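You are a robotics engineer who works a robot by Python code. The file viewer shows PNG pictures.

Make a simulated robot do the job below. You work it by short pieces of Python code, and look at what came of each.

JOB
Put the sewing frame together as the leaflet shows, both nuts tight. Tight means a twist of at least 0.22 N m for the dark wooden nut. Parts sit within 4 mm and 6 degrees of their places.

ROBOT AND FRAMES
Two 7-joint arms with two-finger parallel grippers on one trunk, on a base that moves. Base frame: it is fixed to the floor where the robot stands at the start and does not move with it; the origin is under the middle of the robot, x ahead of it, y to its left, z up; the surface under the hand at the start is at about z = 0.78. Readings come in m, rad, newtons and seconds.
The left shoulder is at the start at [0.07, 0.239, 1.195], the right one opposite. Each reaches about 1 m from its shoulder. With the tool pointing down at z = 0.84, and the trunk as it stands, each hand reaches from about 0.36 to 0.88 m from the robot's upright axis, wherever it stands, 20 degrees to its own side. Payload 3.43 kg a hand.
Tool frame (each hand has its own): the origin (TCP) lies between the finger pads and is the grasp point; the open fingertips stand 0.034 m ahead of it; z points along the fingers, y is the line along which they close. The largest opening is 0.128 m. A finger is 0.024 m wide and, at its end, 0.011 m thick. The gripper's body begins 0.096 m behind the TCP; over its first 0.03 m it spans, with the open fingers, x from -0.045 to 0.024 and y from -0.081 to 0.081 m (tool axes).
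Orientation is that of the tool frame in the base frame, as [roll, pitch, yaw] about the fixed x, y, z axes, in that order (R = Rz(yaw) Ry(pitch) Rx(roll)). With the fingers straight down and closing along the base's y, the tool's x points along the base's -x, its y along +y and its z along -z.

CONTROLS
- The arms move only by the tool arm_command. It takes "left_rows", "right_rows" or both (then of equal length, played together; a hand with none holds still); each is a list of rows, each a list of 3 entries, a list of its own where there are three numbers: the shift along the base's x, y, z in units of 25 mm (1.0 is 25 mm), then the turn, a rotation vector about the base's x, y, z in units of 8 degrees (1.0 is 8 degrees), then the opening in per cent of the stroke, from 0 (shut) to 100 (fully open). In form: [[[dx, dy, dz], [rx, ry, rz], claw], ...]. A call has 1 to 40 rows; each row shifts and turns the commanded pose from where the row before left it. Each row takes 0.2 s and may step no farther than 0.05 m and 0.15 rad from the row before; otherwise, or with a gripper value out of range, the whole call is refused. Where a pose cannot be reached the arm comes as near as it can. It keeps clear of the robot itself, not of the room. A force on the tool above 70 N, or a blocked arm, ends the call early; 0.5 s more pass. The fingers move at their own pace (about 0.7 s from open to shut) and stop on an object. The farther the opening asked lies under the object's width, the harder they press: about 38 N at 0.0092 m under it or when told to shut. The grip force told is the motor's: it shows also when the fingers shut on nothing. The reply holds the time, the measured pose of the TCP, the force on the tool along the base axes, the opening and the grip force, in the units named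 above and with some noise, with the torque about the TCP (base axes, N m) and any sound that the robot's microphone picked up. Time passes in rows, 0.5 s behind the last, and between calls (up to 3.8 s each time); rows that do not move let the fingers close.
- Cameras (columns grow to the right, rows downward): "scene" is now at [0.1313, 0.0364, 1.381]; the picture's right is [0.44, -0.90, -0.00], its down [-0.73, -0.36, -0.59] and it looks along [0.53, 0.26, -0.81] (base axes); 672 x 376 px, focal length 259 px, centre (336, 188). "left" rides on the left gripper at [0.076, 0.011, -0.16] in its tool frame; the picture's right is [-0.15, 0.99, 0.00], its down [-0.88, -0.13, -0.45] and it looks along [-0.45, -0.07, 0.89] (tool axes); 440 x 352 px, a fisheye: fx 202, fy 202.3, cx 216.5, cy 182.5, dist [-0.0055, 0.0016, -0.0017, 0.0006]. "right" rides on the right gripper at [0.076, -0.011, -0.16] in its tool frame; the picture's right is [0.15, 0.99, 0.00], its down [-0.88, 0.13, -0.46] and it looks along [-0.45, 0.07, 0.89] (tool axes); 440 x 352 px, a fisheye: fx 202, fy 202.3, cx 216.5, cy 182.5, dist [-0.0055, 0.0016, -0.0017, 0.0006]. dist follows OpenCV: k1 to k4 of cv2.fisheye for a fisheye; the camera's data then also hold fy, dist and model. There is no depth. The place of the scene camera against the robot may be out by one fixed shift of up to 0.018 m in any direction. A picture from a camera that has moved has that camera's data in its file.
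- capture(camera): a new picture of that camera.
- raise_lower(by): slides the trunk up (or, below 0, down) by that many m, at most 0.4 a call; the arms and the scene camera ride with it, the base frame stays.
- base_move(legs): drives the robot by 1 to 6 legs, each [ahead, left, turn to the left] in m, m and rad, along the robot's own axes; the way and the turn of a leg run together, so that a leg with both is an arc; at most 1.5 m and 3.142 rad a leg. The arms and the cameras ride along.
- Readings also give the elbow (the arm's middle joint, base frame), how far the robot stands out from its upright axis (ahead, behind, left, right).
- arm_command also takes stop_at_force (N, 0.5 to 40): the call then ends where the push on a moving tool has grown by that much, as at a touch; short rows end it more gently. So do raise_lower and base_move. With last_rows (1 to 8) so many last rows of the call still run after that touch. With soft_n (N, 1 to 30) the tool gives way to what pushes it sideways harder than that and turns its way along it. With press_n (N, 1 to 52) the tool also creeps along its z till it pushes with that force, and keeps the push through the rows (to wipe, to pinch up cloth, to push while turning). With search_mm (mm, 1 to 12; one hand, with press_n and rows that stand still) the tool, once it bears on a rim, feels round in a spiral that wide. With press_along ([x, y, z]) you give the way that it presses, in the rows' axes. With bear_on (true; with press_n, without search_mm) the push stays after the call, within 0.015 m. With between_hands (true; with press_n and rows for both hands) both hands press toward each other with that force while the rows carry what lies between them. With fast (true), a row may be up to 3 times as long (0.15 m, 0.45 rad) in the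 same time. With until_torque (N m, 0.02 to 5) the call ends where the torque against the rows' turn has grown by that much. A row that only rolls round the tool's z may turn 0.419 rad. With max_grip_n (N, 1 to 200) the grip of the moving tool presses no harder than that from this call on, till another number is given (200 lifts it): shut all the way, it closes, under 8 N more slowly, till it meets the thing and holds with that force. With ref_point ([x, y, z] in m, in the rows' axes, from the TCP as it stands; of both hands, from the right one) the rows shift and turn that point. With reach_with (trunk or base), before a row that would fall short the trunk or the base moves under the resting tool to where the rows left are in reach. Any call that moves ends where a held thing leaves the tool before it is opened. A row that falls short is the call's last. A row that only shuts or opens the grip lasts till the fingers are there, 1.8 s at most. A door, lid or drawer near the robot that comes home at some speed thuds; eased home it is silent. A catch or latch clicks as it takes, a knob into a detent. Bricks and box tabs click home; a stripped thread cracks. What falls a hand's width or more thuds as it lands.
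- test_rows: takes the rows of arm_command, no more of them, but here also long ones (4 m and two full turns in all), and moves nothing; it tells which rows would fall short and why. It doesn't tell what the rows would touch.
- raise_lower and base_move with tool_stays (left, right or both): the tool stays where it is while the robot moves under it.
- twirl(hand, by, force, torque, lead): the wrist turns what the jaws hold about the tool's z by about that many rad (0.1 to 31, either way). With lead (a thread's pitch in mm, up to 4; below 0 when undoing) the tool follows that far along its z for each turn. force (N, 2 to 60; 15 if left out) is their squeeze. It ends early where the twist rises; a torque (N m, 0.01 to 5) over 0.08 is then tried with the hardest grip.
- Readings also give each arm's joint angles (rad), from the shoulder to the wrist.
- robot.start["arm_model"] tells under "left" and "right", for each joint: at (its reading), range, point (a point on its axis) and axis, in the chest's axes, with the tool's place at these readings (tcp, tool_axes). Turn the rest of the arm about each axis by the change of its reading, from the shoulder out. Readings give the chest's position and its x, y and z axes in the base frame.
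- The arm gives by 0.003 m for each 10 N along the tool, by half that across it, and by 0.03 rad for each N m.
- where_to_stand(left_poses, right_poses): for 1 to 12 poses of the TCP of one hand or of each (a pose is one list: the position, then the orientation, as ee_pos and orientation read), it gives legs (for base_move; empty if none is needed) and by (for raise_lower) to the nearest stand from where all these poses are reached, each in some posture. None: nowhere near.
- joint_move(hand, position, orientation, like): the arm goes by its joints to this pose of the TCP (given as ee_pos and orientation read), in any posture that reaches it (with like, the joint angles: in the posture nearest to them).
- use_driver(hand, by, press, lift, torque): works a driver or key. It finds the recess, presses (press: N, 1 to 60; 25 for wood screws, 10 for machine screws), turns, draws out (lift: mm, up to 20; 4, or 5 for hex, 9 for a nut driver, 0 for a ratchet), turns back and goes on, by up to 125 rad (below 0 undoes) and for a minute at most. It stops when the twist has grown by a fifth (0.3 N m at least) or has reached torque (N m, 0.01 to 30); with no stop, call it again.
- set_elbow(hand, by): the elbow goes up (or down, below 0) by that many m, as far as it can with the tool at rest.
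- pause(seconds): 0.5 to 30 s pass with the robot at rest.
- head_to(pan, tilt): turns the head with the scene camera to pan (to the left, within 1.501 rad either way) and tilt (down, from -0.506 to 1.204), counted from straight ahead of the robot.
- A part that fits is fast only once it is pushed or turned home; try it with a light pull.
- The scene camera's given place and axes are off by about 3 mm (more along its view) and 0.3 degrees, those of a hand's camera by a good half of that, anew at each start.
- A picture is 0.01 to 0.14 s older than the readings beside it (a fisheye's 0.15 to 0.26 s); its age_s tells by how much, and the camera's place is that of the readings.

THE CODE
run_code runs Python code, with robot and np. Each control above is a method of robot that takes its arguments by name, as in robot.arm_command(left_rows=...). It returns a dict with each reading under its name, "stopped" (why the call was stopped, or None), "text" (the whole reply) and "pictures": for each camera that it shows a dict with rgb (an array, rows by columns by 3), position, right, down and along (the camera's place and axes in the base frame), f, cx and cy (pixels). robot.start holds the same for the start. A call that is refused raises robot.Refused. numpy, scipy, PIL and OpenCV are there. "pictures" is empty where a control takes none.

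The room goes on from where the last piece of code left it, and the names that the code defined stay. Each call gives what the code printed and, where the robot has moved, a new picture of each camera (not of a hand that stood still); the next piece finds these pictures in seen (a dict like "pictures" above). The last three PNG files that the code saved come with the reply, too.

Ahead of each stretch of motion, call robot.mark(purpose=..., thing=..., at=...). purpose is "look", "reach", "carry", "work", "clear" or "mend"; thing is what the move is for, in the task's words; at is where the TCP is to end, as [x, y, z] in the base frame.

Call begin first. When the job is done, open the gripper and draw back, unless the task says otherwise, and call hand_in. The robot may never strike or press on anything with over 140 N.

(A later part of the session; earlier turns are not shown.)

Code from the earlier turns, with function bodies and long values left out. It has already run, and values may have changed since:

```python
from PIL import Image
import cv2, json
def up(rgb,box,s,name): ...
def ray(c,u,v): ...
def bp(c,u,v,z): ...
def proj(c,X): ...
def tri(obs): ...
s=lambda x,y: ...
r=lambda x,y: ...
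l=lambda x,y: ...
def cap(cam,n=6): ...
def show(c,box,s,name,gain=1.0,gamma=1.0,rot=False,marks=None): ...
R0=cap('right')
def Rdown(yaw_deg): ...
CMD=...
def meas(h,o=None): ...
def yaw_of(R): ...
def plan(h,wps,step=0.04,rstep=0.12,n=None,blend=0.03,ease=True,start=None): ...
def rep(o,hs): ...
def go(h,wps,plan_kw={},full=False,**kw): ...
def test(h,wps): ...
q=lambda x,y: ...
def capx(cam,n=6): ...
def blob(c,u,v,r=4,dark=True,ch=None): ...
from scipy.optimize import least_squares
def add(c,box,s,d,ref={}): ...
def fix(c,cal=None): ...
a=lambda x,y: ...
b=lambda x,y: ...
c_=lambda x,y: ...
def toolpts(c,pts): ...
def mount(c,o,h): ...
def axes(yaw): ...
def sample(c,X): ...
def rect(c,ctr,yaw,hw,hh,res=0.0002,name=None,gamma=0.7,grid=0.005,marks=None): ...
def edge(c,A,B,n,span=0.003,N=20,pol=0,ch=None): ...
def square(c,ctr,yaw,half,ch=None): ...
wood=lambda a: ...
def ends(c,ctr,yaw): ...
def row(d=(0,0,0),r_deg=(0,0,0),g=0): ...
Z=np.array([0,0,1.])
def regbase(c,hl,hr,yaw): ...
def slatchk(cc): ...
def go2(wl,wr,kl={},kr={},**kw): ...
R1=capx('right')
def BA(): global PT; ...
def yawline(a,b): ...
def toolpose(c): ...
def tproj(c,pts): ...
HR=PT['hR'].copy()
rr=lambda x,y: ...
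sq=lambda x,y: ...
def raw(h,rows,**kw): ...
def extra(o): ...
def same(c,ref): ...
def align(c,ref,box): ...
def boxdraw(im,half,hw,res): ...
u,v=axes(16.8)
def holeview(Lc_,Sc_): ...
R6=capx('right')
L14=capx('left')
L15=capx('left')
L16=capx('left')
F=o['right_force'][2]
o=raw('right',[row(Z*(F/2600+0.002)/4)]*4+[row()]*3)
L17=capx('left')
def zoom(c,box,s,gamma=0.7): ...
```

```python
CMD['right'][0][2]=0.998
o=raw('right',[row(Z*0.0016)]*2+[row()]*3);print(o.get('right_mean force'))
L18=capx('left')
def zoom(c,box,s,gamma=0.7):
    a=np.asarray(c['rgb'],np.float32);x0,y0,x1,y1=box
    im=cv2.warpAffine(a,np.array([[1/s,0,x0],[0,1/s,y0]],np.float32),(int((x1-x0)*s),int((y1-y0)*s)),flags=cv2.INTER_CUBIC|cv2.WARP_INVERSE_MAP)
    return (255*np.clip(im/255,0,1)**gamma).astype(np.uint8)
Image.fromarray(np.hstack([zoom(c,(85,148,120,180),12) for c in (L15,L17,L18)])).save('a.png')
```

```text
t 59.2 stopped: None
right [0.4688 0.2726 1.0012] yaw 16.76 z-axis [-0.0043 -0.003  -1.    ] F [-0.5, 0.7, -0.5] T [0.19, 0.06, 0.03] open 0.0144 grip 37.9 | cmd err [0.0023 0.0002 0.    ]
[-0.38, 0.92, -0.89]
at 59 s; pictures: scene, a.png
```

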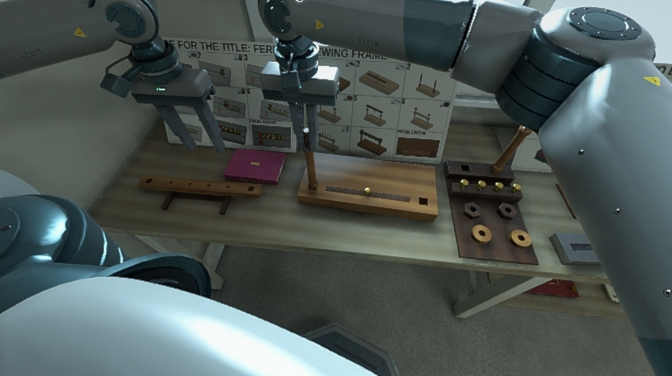

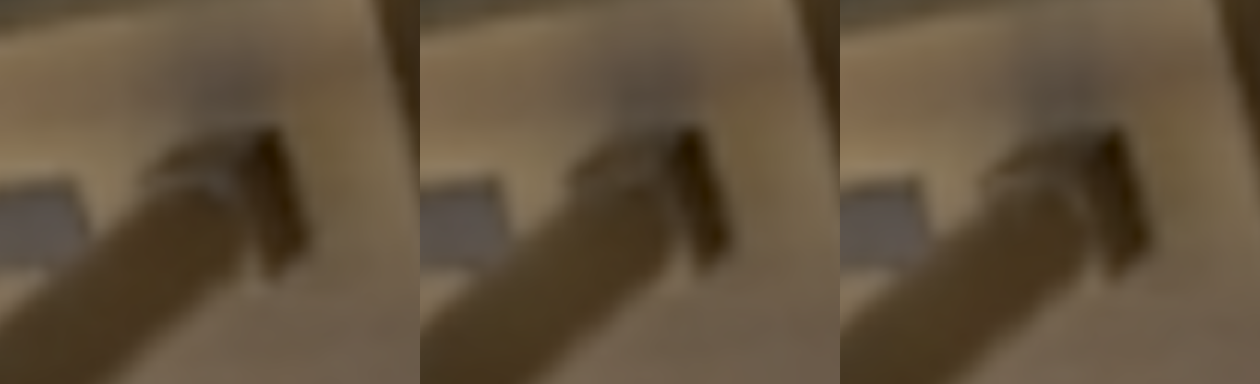

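```python
robot.mark(purpose='carry',thing='first post onto the floor of its hole',at=[0.468,0.272,0.997])
o=raw('right',[row([0,0.0003,-0.002])]*2)
robot.mark(purpose='clear',thing='first post',at=[0.468,0.272,1.07])
o=raw('right',[row(g=30)])
CMD['right'][0]=np.array([0.4678,0.2724,0.9972])
p0=CMD['right'][0].copy();tp2=np.array([0.7510,-0.1624,1.0])
robot.mark(purpose='reach',thing='second post',at=(tp2+Z*0.06).tolist())
o=go('right',[(p0+Z*0.085,None,None),(tp2+Z*0.085+[-0.01,0.015,0],Rdown(20.3),None),(tp2+Z*0.06,None,None)],plan_kw=dict(step=0.04,blend=0.02))
R7=capx('right');S11=capx('scene');L19=capx('left')
show(R7,(160,90,280,220),8,'a.png',gamma=0.8,marks=list(proj(fix(R7),[PT['p2'],PT['c2']])));show(S11,(285,110,345,205),9,'b.png',gamma=0.8);show(L19,(10,135,140,265),7,'c.png',gamma=0.8)
```

```text
t 59.9 stopped: None
right [0.4669 0.2723 0.9982] yaw 16.76 z-axis [-0.0006 -0.005  -1.    ] F [0.0, 0.4, 2.5] T [0.11, -0.03, 0.0] open 0.0144 grip 37.8 | cmd err [ 0.0004 -0.0007  0.001 ]
t 60.5 stopped: None
right [0.4676 0.2731 0.9982] yaw 16.77 z-axis [-0.0015 -0.0053 -1.    ] F [-0.1, -0.1, 0.6] T [-0.01, 0.04, 0.0] open 0.0385 grip 0.2 | cmd err [0.0011 0.0001 0.001 ]
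t 64.6 stopped: None
right [ 0.7514 -0.1609  1.0619] yaw 20.66 z-axis [-0.0019  0.0021 -1.    ] F [-0.3, -0.1, 0.1] T [0.0, 0.0, -0.02] open 0.0385 grip 0.1 | cmd err [0.0004 0.0015 0.0019]
at 65 s; pictures: scene, right, a.png, b.png, c.png
```

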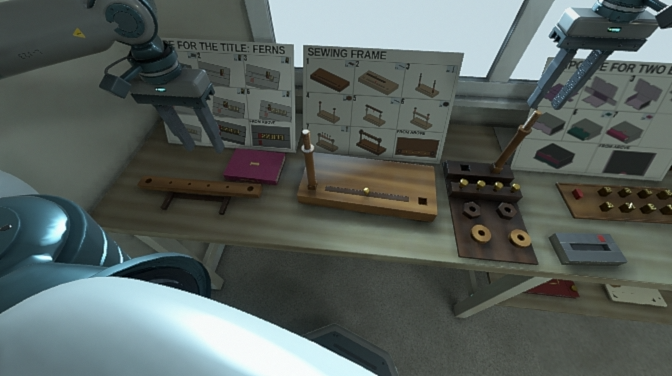

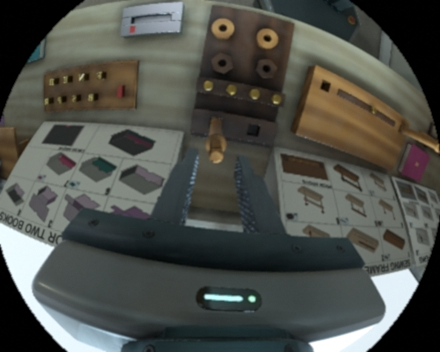

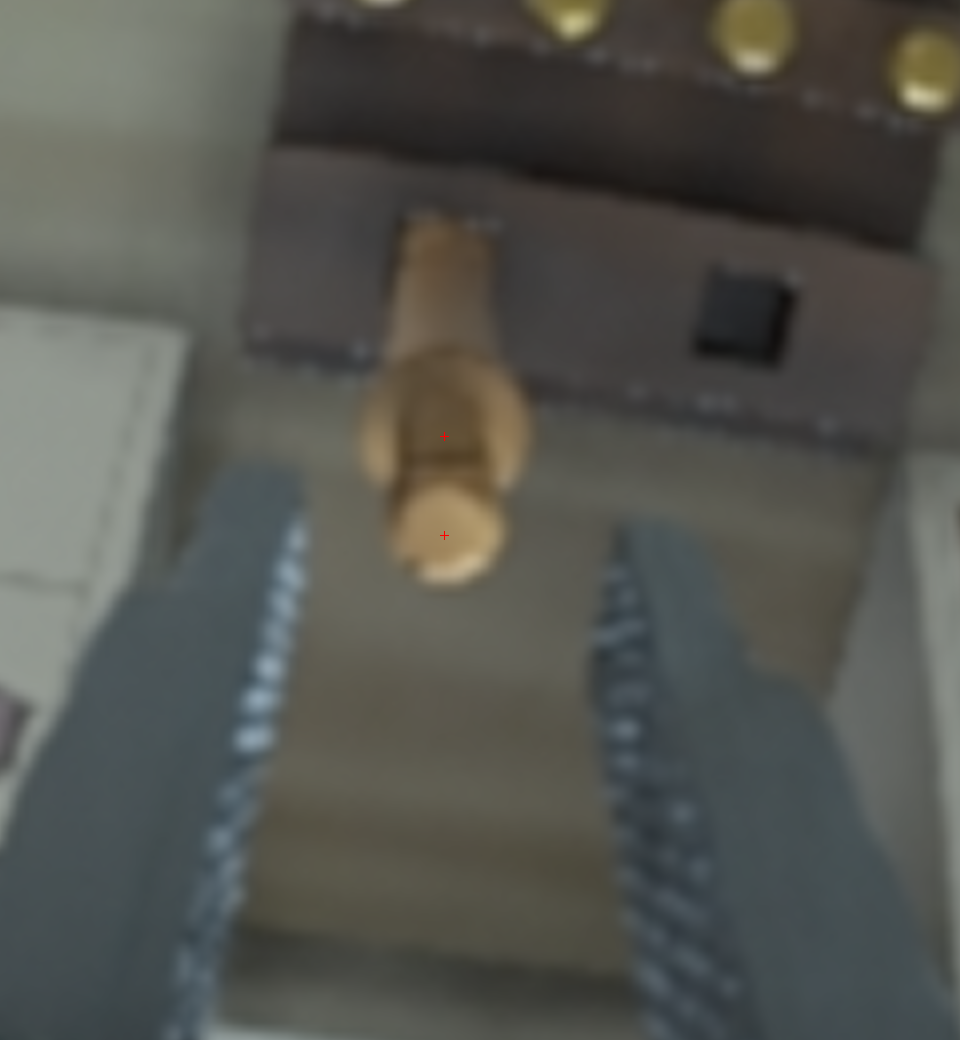

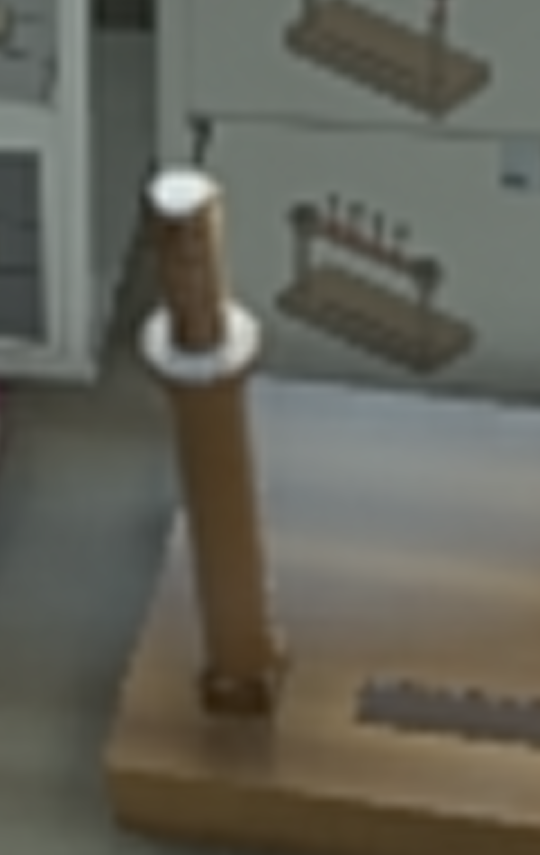

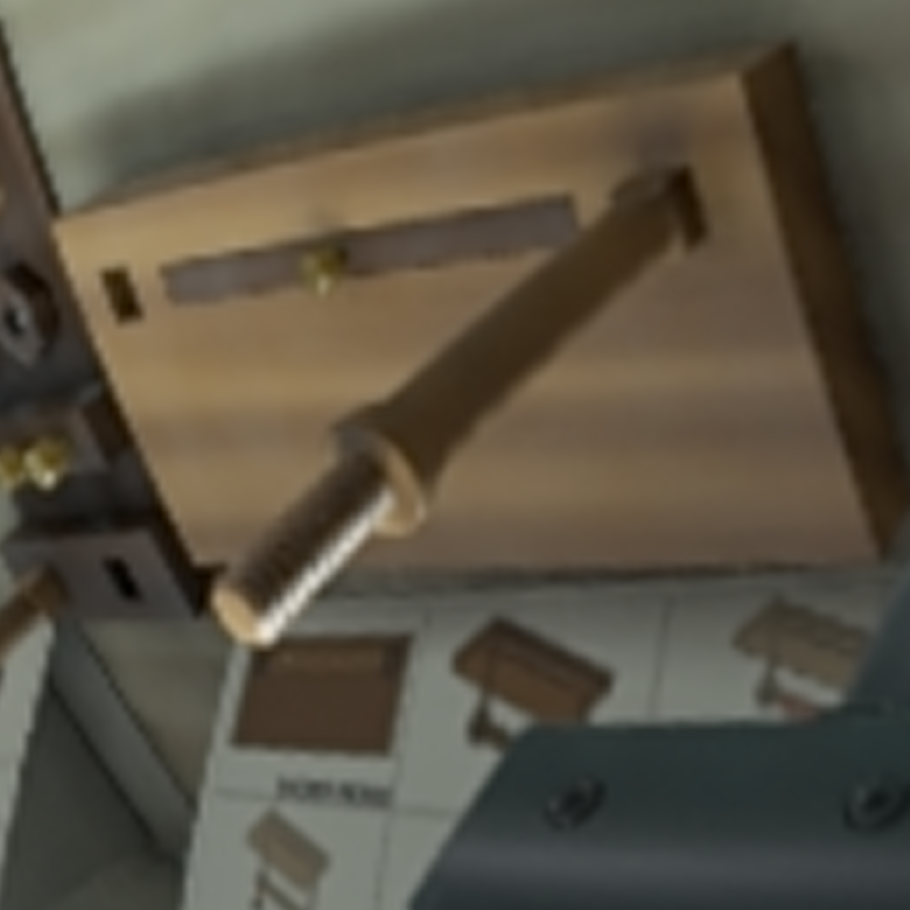

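```python
print('left post top',tri([(fix(S11),285+184/9,110+192/9),(fix(L19),10+238/7,135+615/7)]),'collar',tri([(fix(S11),285+201/9,110+339/9),(fix(L19),10+385/7,135+481/7)]))
print(toolpose(R7)[0],meas('right')[0],CMD['right'][0])
def resync(h,c,w=0.6):
    est=(toolpose(c)[0]+meas(h)[0])/2
    CMD[h][0]=CMD[h][0]+w*(est-CMD[h][0])
resync('right',R7)
pt=bp(fix(R7),160+446/8,90+535/8,1.011);print(pt)
tp2=np.array([pt[0],pt[1],1.0])
robot.mark(purpose='reach',thing='second post',at=tp2.tolist())
o=go('right',[(tp2+Z*0.03,None,None),(tp2,None,28)],plan_kw=dict(step=0.025,blend=0.01))
R8=capx('right')
show(R8,(160,90,280,220),6,'c.png',gamma=0.8,marks=tproj(R8,[[0,0,-0.011],[0,0,0.037]]))
o=raw('right',[row(g=0)])
robot.mark(purpose='carry',thing='second post to the right hole of the base',at=[HR[0],HR[1],1.037])
o=go('right',[(tp2+Z*0.065,None,None)],plan_kw=dict(step=0.018))
R9=capx('right');S12=capx('scene')
show(R9,(195,105,240,155),20,'a.png',gamma=0.8);show(S12,(470,90,560,200),8,'b.png',gamma=0.8)
```

```text
left post top (array([0.4675, 0.2697, 1.0115]), [array([ 0., -0.]), array([ 0., -0.])]) collar (array([0.4693, 0.2716, 0.961 ]), [array([-0. ,  0.1]), array([-0. ,  0.1])])
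[ 0.7521 -0.1613  1.059 ] [ 0.7514 -0.1609  1.0619] [ 0.751  -0.1624  1.06  ]
[ 0.751  -0.1621  1.011 ]
t 66.2 stopped: None
right [ 0.7509 -0.1616  1.    ] yaw 20.55 z-axis [-0.0011  0.0002 -1.    ] F [-0.3, 0.5, 0.0] T [-0.03, -0.01, 0.01] open 0.0367 grip 0.1 | cmd err [-0.0001  0.0005  0.    ]
t 67.0 stopped: None
right [ 0.7512 -0.1615  1.    ] yaw 20.55 z-axis [-0.0011  0.0002 -1.    ] F [0.3, 1.0, 0.8] T [0.03, -0.06, 0.02] open 0.0145 grip 38.2 | cmd err [0.0002 0.0006 0.    ]
t 68.7 stopped: None
right [ 0.7512 -0.1613  1.0658] yaw 20.72 z-axis [-0.004  -0.0009 -1.    ] F [-0.1, -0.8, -0.4] T [-0.01, -0.01, -0.01] open 0.0145 grip 38.7 | cmd err [0.0002 0.0008 0.0008]
at 69 s; pictures: scene, right, c.png, a.png, b.png
```

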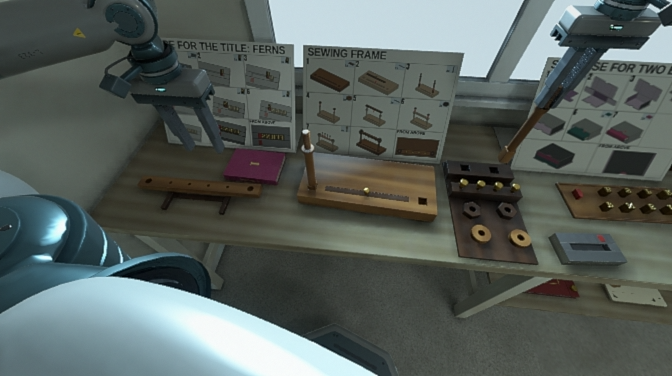

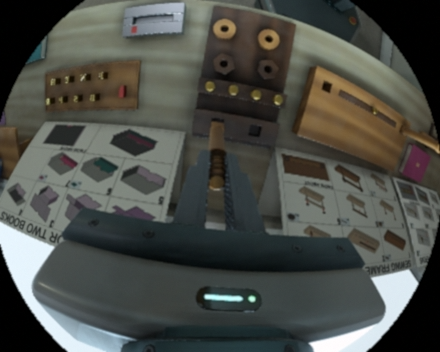

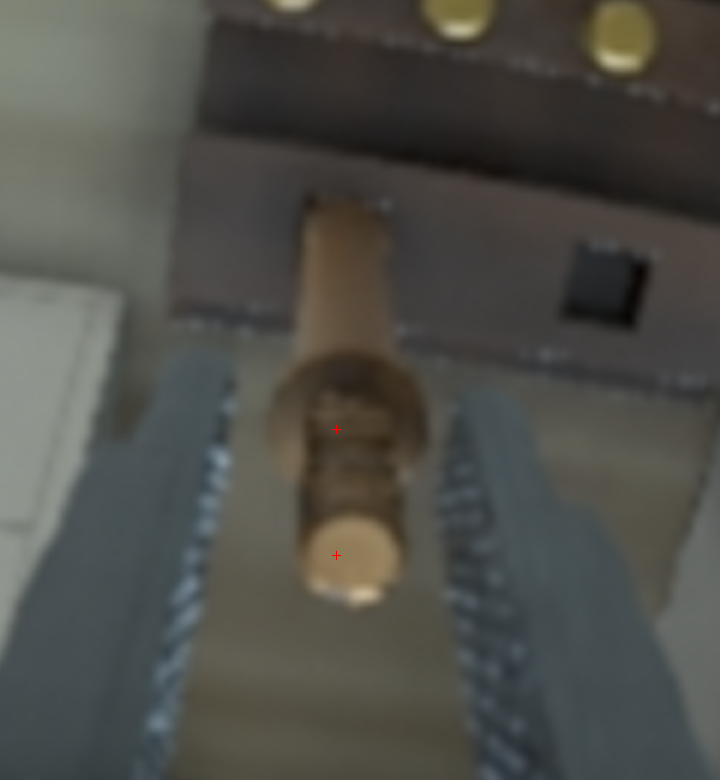

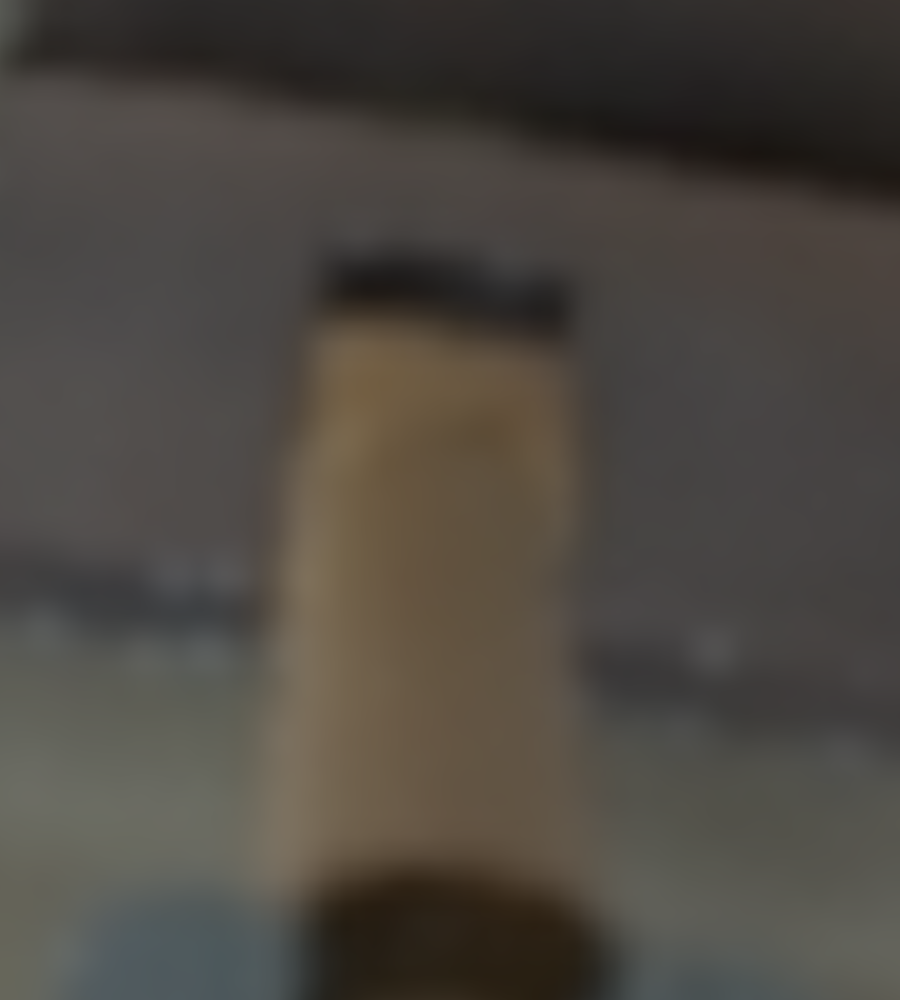

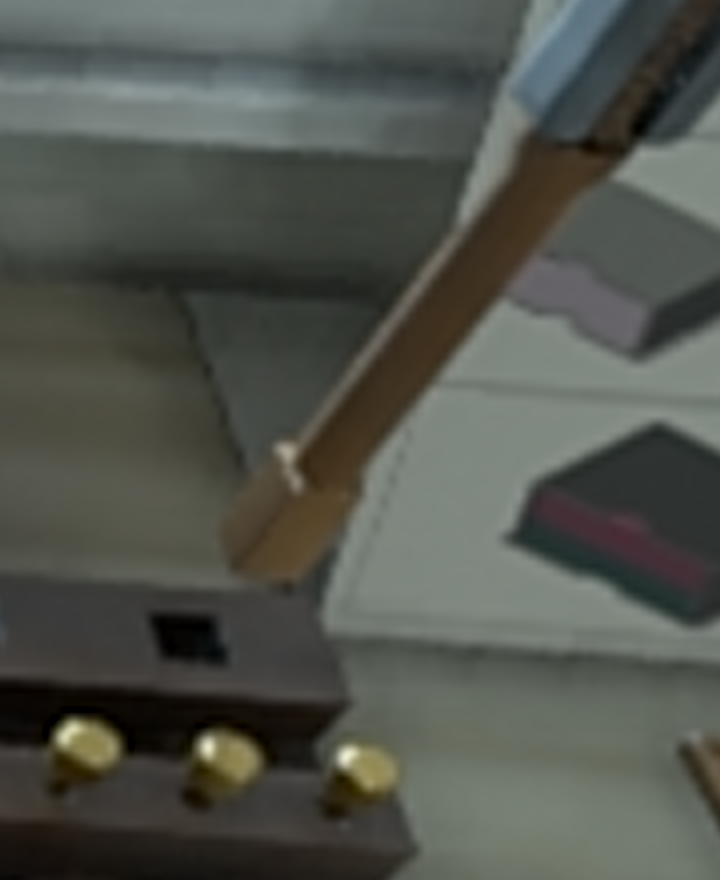

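```python
def intool(c,uv,zt):
    p,R=toolpose(c);f=fix(c);d=R.inv().apply(ray(f,*uv));o_=R.inv().apply(f['position']-p);return o_+d*(zt-o_[2])/d[2]
fa=intool(R9,(210.6,120.5),0.2105);fb=intool(R9,(223.6,122.35),0.2105);print(fa,fb,np.degrees(np.arctan2(*(fb-fa)[:2])))
FOOT=(fa+fb)/2-np.array([0.0105,0,0]);print('foot in tool',FOOT)
Rh=Rdown(16.8);hov=HR+Z*0.007-Rh.apply(FOOT)+u*0.0005;print(hov)
o=go('right',[((0.735,-0.15,1.072),None,None),((hov[0]+0.016,hov[1]-0.012,1.072),Rh,None),(hov,None,None)],plan_kw=dict(step=0.035,blend=0.015))
R10=capx('right');S13=capx('scene')
def basefeat(c,H):
    """edges round the right hole H: offsets in mm"""
    red=lambda a:a[...,0]-0.5*a[...,2]
    e_f=edge(c,H-u*0.008+v*0.04,H-u*0.008+v*0.09,u,span=0.004,pol=-1,ch=red)
    e_b=edge(c,H+u*0.008+v*0.04,H+u*0.008+v*0.09,u,span=0.004,pol=1,ch=red)
    e_e=edge(c,H-u*0.004+v*0.0347,H+u*0.004+v*0.0347,v,span=0.004,pol=-1,ch=red)
    e_r=edge(c,H-u*0.025-v*0.035,H+u*0.025-v*0.035,v,span=0.004,pol=1,ch=wood)
    return np.round(np.array([e_f,e_b,e_e,e_r])*1e3,2)
for c in (R7,R1,R9):
    H=square(fix(c),HR,16.8,0.011)[0];print(H,basefeat(fix(c),H))
H=square(fix(R6),HR,16.8,0.011)[0];print(H,basefeat(fix(R6),H))
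print('now',basefeat(fix(R10),HR))
p,R=toolpose(R10);ft=p+R.apply(FOOT);print('foot',ft,(ft-HR)@np.c_[u,v,Z])
rect(fix(R10),HR,16.8,0.06,0.045,0.0001,'a.png',gamma=0.6,grid=0.011)
show(S13,(405,175,445,220),18,'b.png',gamma=0.7)
```

```text
[ 0.0123 -0.0123  0.2105] [0.0124 0.0119 0.2105] 0.3183761480506965
foot in tool [ 0.0018 -0.0002  0.2105]
[ 0.5523 -0.0066  1.038 ]
t 71.1 stopped: None
right [ 0.5526 -0.0051  1.0385] yaw 17.28 z-axis [-0.0017 -0.0012 -1.    ] F [0.0, 0.1, -0.2] T [0.04, -0.01, -0.01] open 0.0145 grip 37.3 | cmd err [0.0003 0.0015 0.0005]
[ 0.5523 -0.0095  0.8205] [-0.41  0.38 -1.5  -0.68]
[ 0.5493 -0.0079  0.8205] [-0.29  0.42 -1.05 -1.06]
[ 0.55   -0.0051  0.8205] [-0.83 -0.05 -0.74 -0.8 ]
[ 0.55   -0.0043  0.8205] [-0.64  0.84 -0.71  0.74]
now [-1.   -1.14  1.79  2.54]
foot [ 0.551  -0.0069  0.8271] [0.001  0.0003 0.0066]
at 71 s; pictures: scene, right, a.png, b.png
```

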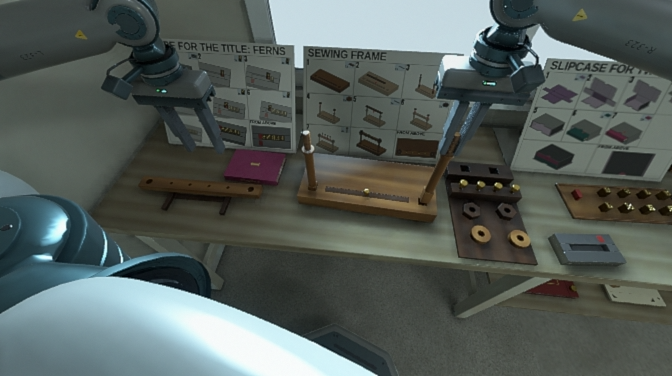

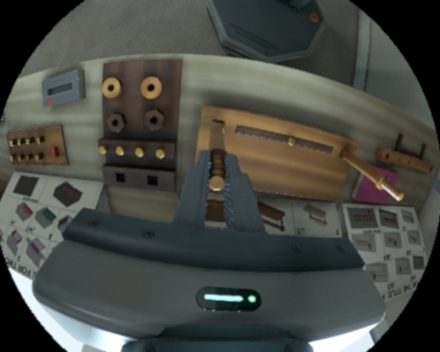

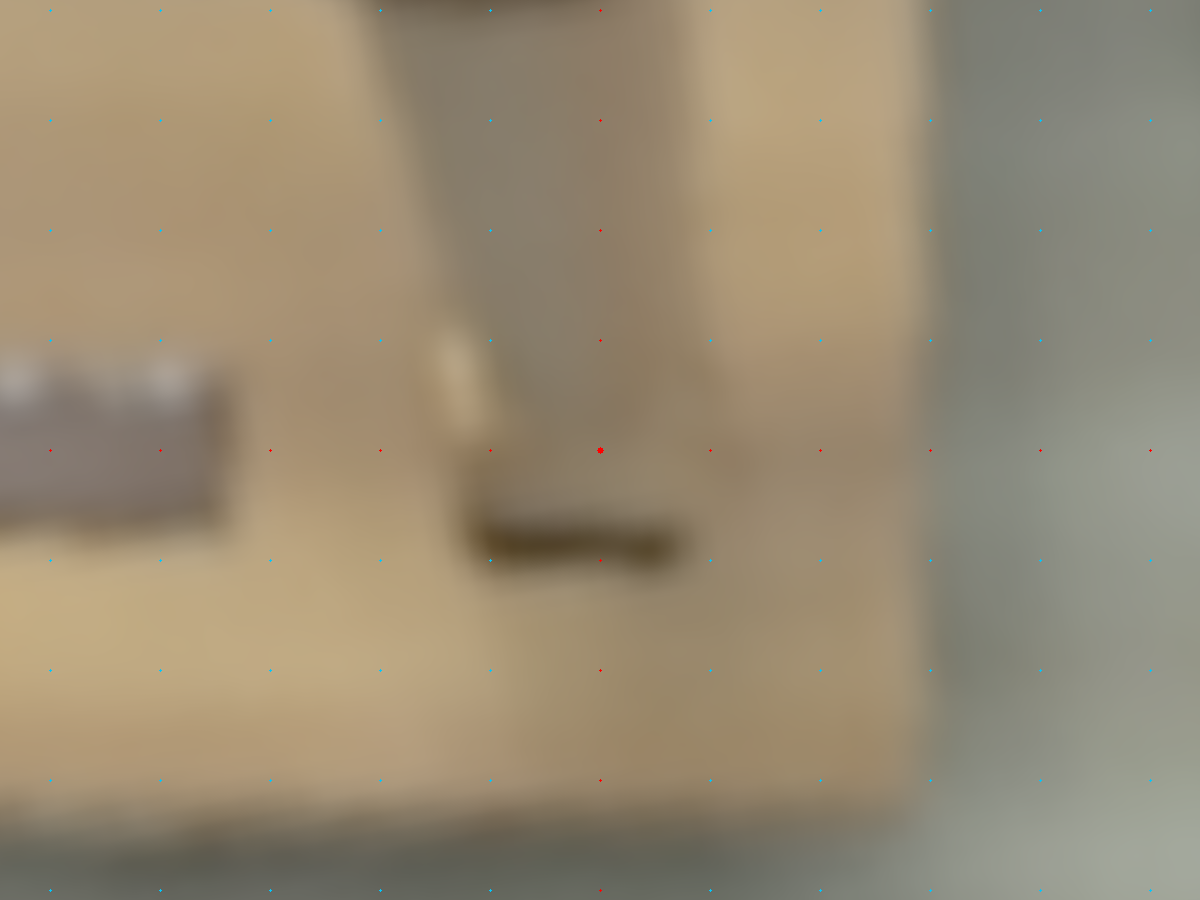

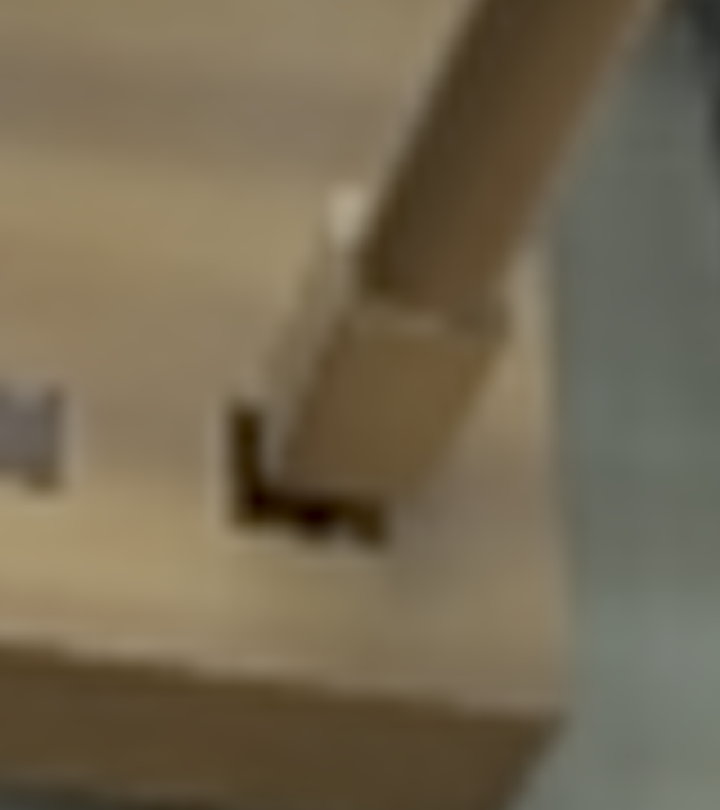

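```python
robot.mark(purpose='carry',thing='second post into the right hole',at=[0.550,-0.003,1.0])
d=-u*0.002+v*0.0026
o=raw('right',[row(d/2-Z*0.0015,-Z*0.2),row(d/2-Z*0.0015,-Z*0.2)]+[row(-Z*0.0015)]*4+[row(-Z*0.004)]*8,stop_at_force=5)
R11=capx('right');S14=capx('scene')
print('now',basefeat(fix(R11),HR))
p,R=toolpose(R11);ft=p+R.apply(FOOT);print('foot',ft,(ft-HR)@np.c_[u,v,Z])
rect(fix(R11),HR,16.8,0.06,0.045,0.00012,'a.png',gamma=0.6,grid=0.011)
show(S14,(405,175,445,220),18,'b.png',gamma=0.7)
```

```text
t 74.6 stopped: stopped in row 14 (right hand): the force on the tool changed by as much as was asked; the commanded pose now lies on the row's line, as far along as the tool got
right [ 0.549  -0.005   1.0012] yaw 16.88 z-axis [ 0.0026 -0.0051 -1.    ] F [1.1, 0.6, 1.5] T [-0.03, -0.22, -0.01] open 0.0145 grip 37.8 | cmd err [0. 0. 0.]
now [-0.49  1.05  1.19  1.46]
foot [ 0.5485 -0.006   0.7903] [-0.0011  0.0019 -0.0302]
at 75 s; pictures: scene, right, a.png, b.png
```

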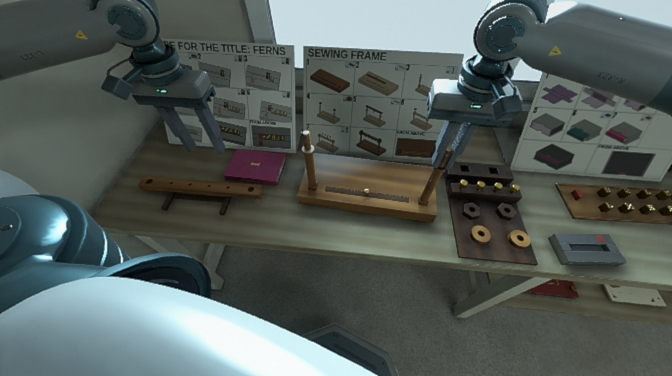

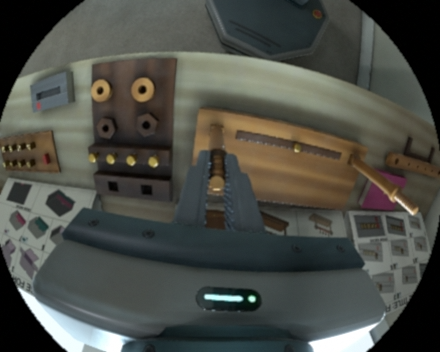

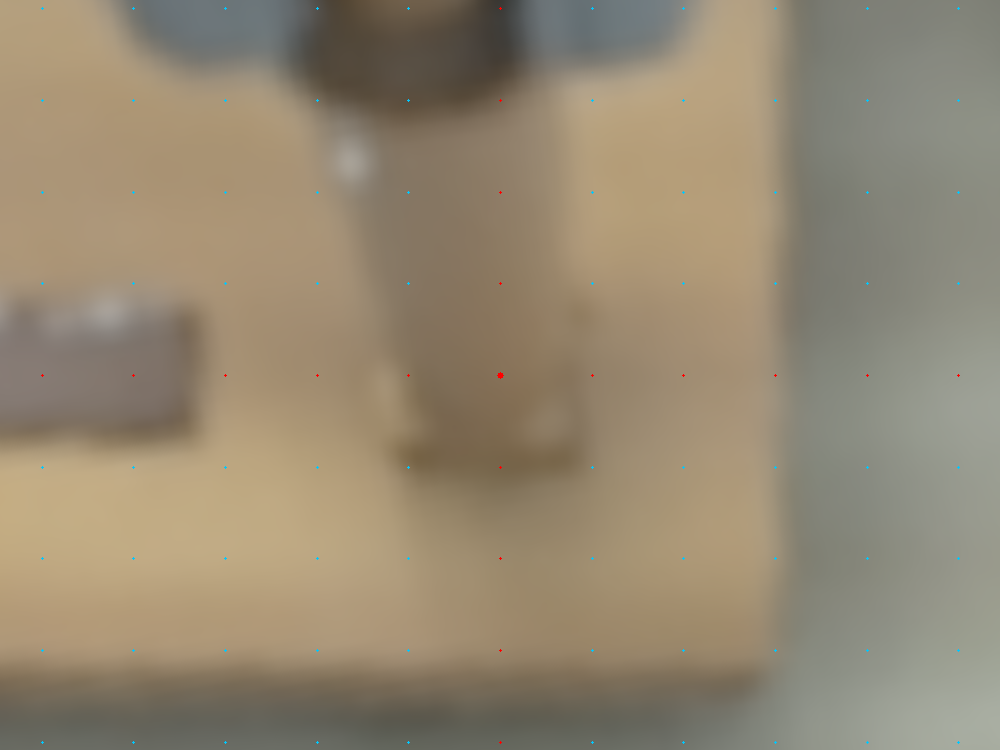

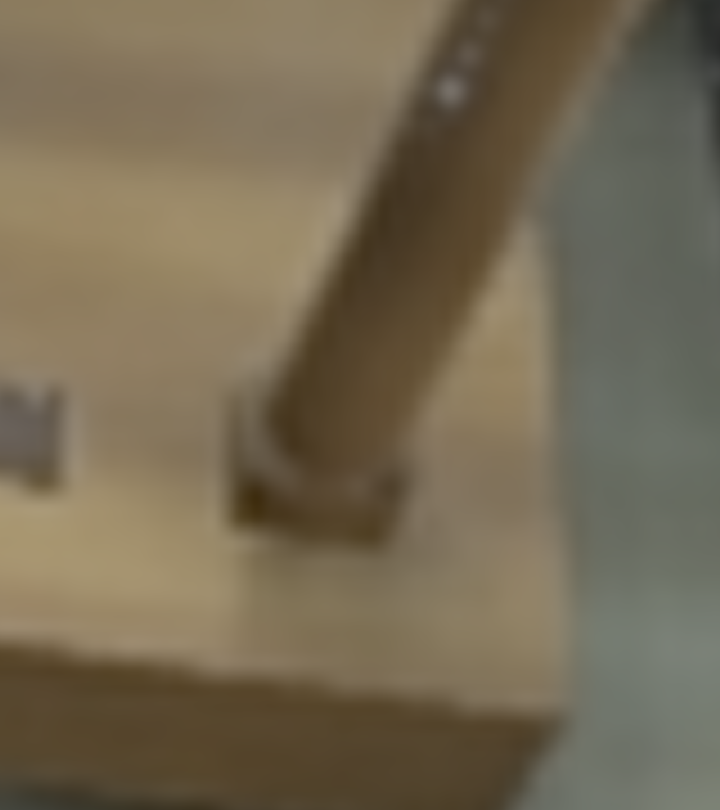

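```python
robot.mark(purpose='work',thing='second post, pressed home and tried',at=[0.5495,-0.005,1.0])
o=raw('right',[row([0.0007,0.0003,-0.003])]+[row(-Z*0.004)]*5,stop_at_force=38)
F=o['right_force'][2];Sa=capx('scene')
o=raw('right',[row(Z*(max(F,0)/2400+0.003)/2)]*2+[row()]*2);print(o.get('right_mean force'))
Sb=capx('scene')
Image.fromarray(np.hstack([zoom(c,(412,190,437,215),18) for c in (S14,Sa,Sb)])).save('a.png')
```

```text
t 76.5 stopped: stopped in row 6 (right hand): the force on the tool changed by as much as was asked; the commanded pose now lies on the row's line, as far along as the tool got
right [ 0.553  -0.0041  0.9999] yaw 16.77 z-axis [-0.0038 -0.0049 -1.    ] F [0.0, -0.5, 2.7] T [-0.08, -0.11, -0.01] open 0.0146 grip 37.8 | cmd err [0. 0. 0.]
t 77.4 stopped: None
right [ 0.5506 -0.004   1.0025] yaw 16.88 z-axis [ 0.0029 -0.006  -1.    ] F [0.0, -0.3, -1.8] T [-0.06, -0.19, 0.02] open 0.0146 grip 38.3 | cmd err [-0.0024  0.0001 -0.0015]
[0.73, -0.58, -1.21]
at 77 s; pictures: scene, a.png
```

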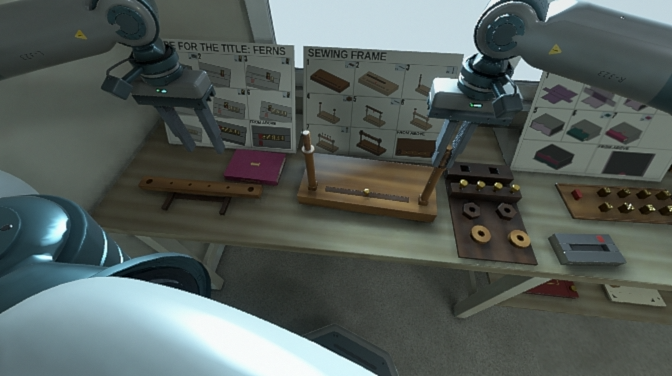

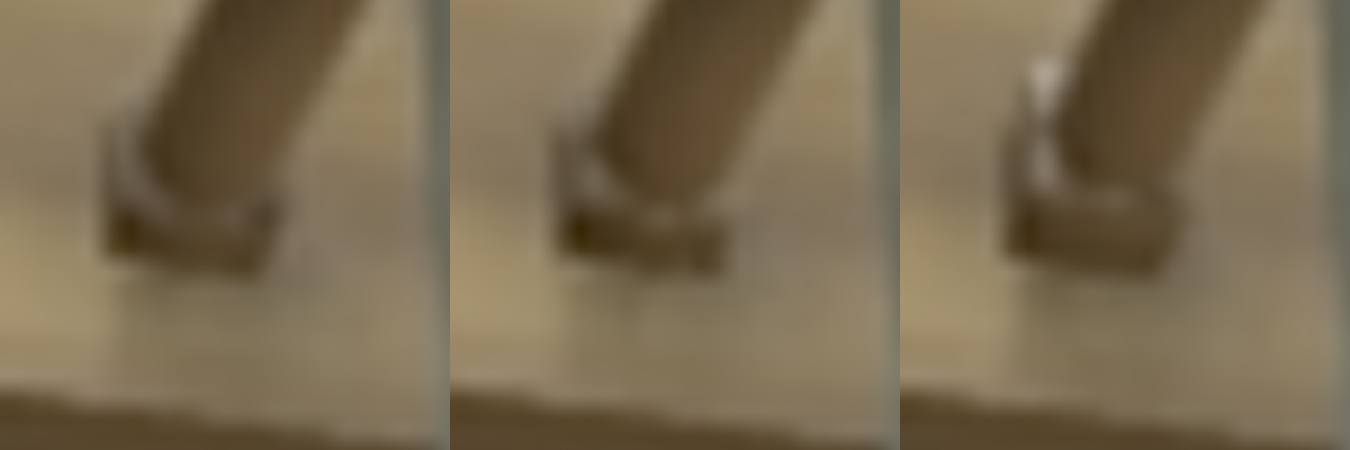

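```python
robot.mark(purpose='carry',thing='second post onto the floor of its hole',at=[0.551,-0.005,0.999])
o=raw('right',[row(-Z*0.002)]*2)
robot.mark(purpose='clear',thing='second post',at=[0.551,-0.005,1.06])
o=raw('right',[row(g=32)])
CMD['right'][0]=(np.array(meas('right')[0])+np.array([0.551,-0.0045,0.9985]))/2
p0=CMD['right'][0].copy();W1=PT['w1'].copy()
hov=np.array([W1[0],W1[1],0.88])
robot.mark(purpose='reach',thing='first washer',at=hov.tolist())
o=go('right',[(p0+Z*0.08,None,None),([W1[0]+0.005,W1[1]+0.03,1.07],None,55),([W1[0],W1[1],0.99],Rdown(18),55),(hov,None,None)],plan_kw=dict(step=0.038,blend=0.025))
R12=capx('right');S15=capx('scene');L20=capx('left')
show(R12,(120,90,300,230),7,'a.png',gamma=0.8,marks=list(proj(fix(R12),[PT['w1'],PT['w2'],PT['n1'],PT['n2']])));show(S11,(455,192,545,255),14,'b.png',gamma=0.7);show(L20,(0,135,140,265),7,'c.png',gamma=0.8)
```

```text
t 78.2 stopped: None
right [ 0.5499 -0.0049  0.9981] yaw 16.88 z-axis [ 0.0029 -0.006  -1.    ] F [0.6, -0.8, -0.3] T [-0.07, -0.13, 0.01] open 0.0146 grip 37.6 | cmd err [-0.0031 -0.0008 -0.0019]
t 78.7 stopped: None
right [ 0.5503 -0.0046  0.9983] yaw 16.94 z-axis [-0.003  -0.0003 -1.    ] F [-0.4, 0.9, 0.1] T [0.0, 0.02, -0.02] open 0.0405 grip 0.1 | cmd err [-0.0027 -0.0005 -0.0017]
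t 81.8 stopped: None
right [ 0.536  -0.165   0.8793] yaw 17.62 z-axis [-0.0004  0.0047 -1.    ] F [0.5, -0.2, 0.0] T [0.0, 0.0, 0.03] open 0.0697 grip 0.0 | cmd err [-0.     -0.0022 -0.0007]
at 82 s; pictures: scene, right, a.png, b.png, c.png
```

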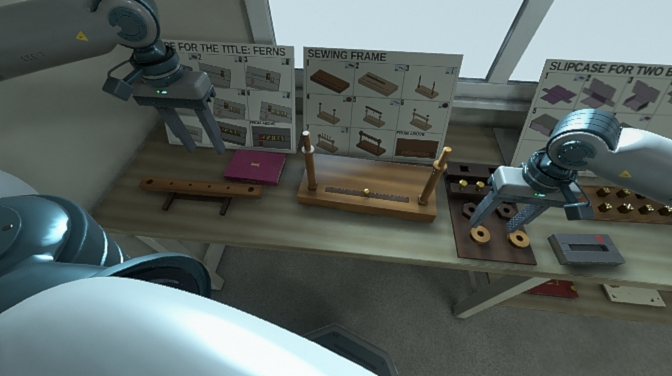

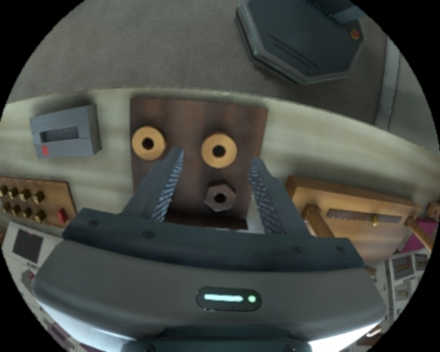

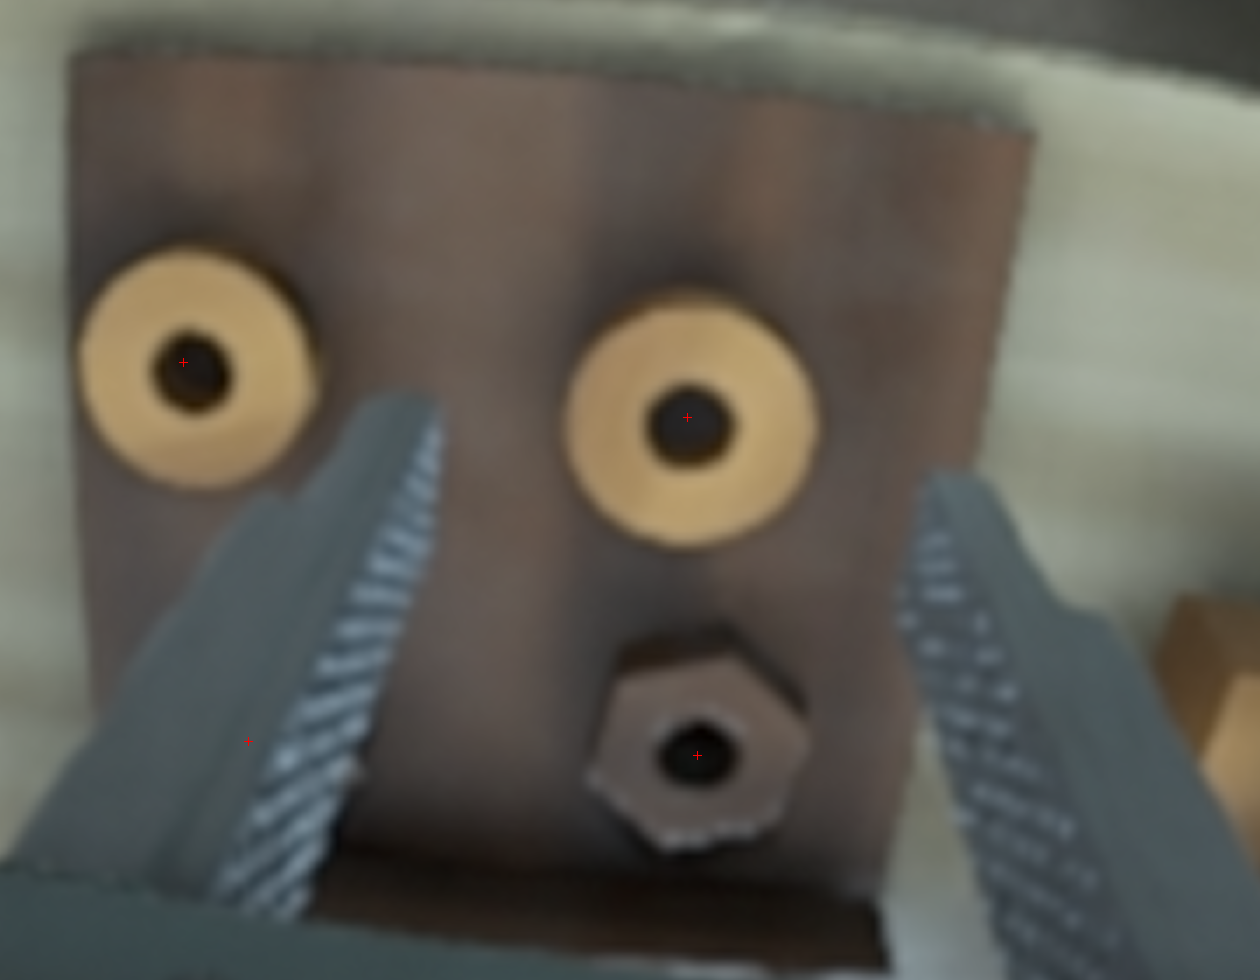

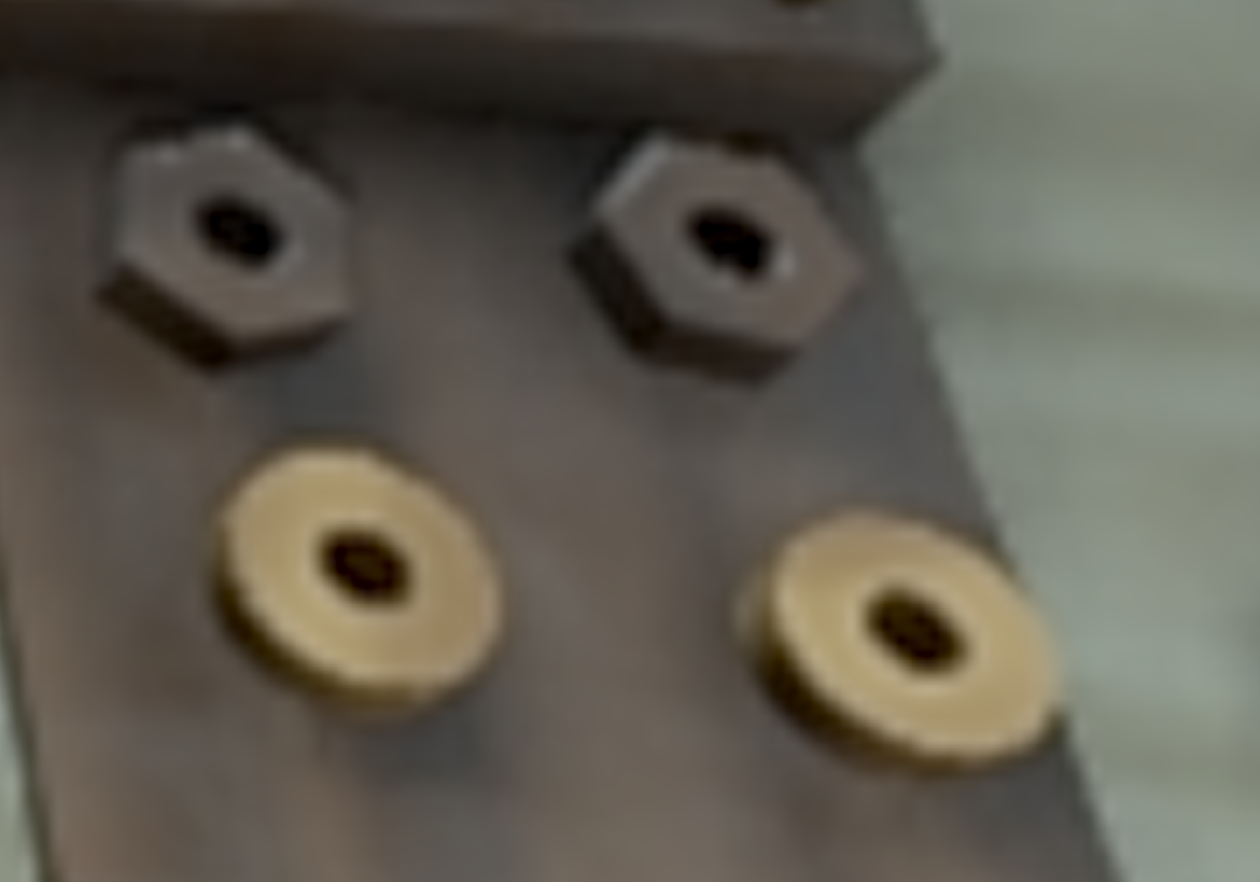

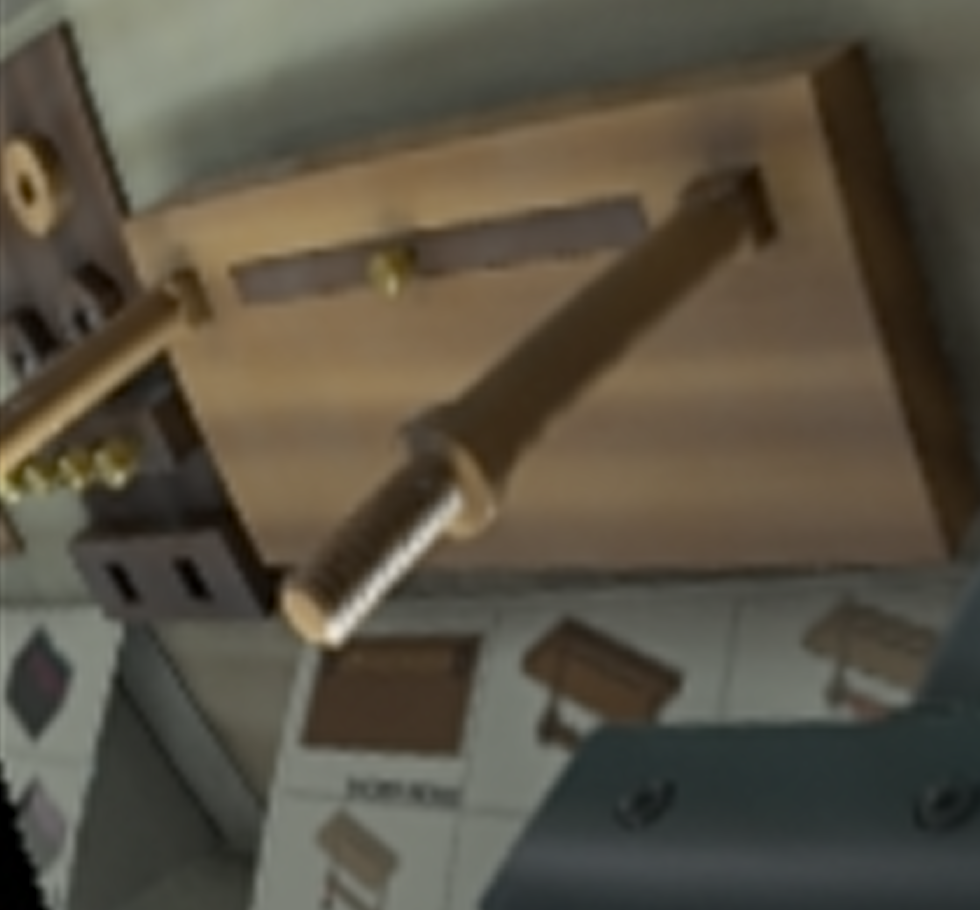

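```python
def circ(c,ctr,r,pol,span=0.002,ch=None,ang=None,N=36):
    """fit a circle on the level plane; pol=+1: brighter outside"""
    ctr=np.array(ctr,float)
    for it in range(3):
        A=np.linspace(0,2*np.pi,N,endpoint=False) if ang is None else np.radians(np.linspace(ang[0],ang[1],N));E=[]
        for a in A:
            n=np.array([np.cos(a),np.sin(a),0]);t=np.array([-n[1],n[0],0])
            E.append(edge(c,ctr+n*r-t*0.0006,ctr+n*r+t*0.0006,n,span=span,N=3,pol=pol,ch=ch))
        E=np.array(E);M=np.c_[np.cos(A),np.sin(A),np.ones(N)];ok=np.isfinite(E)
        sol=least_squares(lambda x:M[ok]@x-E[ok],np.zeros(3),loss='soft_l1',f_scale=0.0002).x
        ctr[:2]+=sol[:2];r+=sol[2]
    return ctr,r,float(np.std(M[ok]@sol-E[ok]))
red=lambda a:a[...,0]
f=fix(R12)
wi=circ(f,bp(f,120+690/7,90+425/7,0.801),0.008,1,ch=red);wo=circ(f,wi[0],0.022,-1,ch=red);print(wi,wo)
ni=circ(f,bp(f,120+699/7,90+756/7,0.8045),0.008,1,ch=red);print(ni)
print(tri([(f,*proj(f,wi[0])),(fix(S11),455+364/14,192+566/14),(fix(R0),245+427/7,60+235/7),(fix(R6),*blob(R6,37,95,4))]))
p,R=toolpose(R12);print(p)
tg=CMD['right'][0]+(wi[0]-p)*[1,1,0];tg[2]=0.8245+0.0005;print(tg)
robot.mark(purpose='reach',thing='first washer',at=tg.tolist())
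o=go('right',[(tg+Z*0.02,None,50),(tg,None,None)],plan_kw=dict(step=0.022,blend=0.008))
R13=capx('right')
o=raw('right',[row(g=0)],max_grip_n=25)
R14=capx('right')
Image.fromarray(np.hstack([zoom(c,(175,125,260,205),8) for c in (R13,R14)])).save('a.png')
```

```text
(array([ 0.5379, -0.1613,  0.801 ]), np.float64(0.007980502041887154), 0.0001034500416953521) (array([ 0.5379, -0.1612,  0.801 ]), np.float64(0.02204526389718554), 0.0001734962226887662)
(array([ 0.5961, -0.1305,  0.8045]), np.float64(0.007752282973710344), 0.00022531685489544378)
(array([ 0.5374, -0.1616,  0.8001]), [array([-0.1, -0.6]), array([-0.6, -0.1]), array([-0.1,  0.4]), array([-0.4, -0.1])])
[ 0.5379 -0.1653  0.8785]
[ 0.5361 -0.1588  0.825 ]
t 83.4 stopped: None
right [ 0.5376 -0.1569  0.834 ] yaw 17.80 z-axis [-0.0069  0.0215 -0.9997] F [0.3, -0.6, 20.2] T [0.54, 0.41, 0.02] open 0.0646 grip 0.1 | cmd err [0.0015 0.0019 0.009 ]
t 86.0 stopped: None
right [ 0.5369 -0.1578  0.8369] yaw 17.86 z-axis [ 0.0031  0.01   -0.9999] F [1.0, 0.8, 22.5] T [-0.13, 0.18, -0.01] open 0.0 grip 29.6 | cmd err [0.0008 0.001  0.0119]
at 86 s; pictures: scene, right, a.png
```

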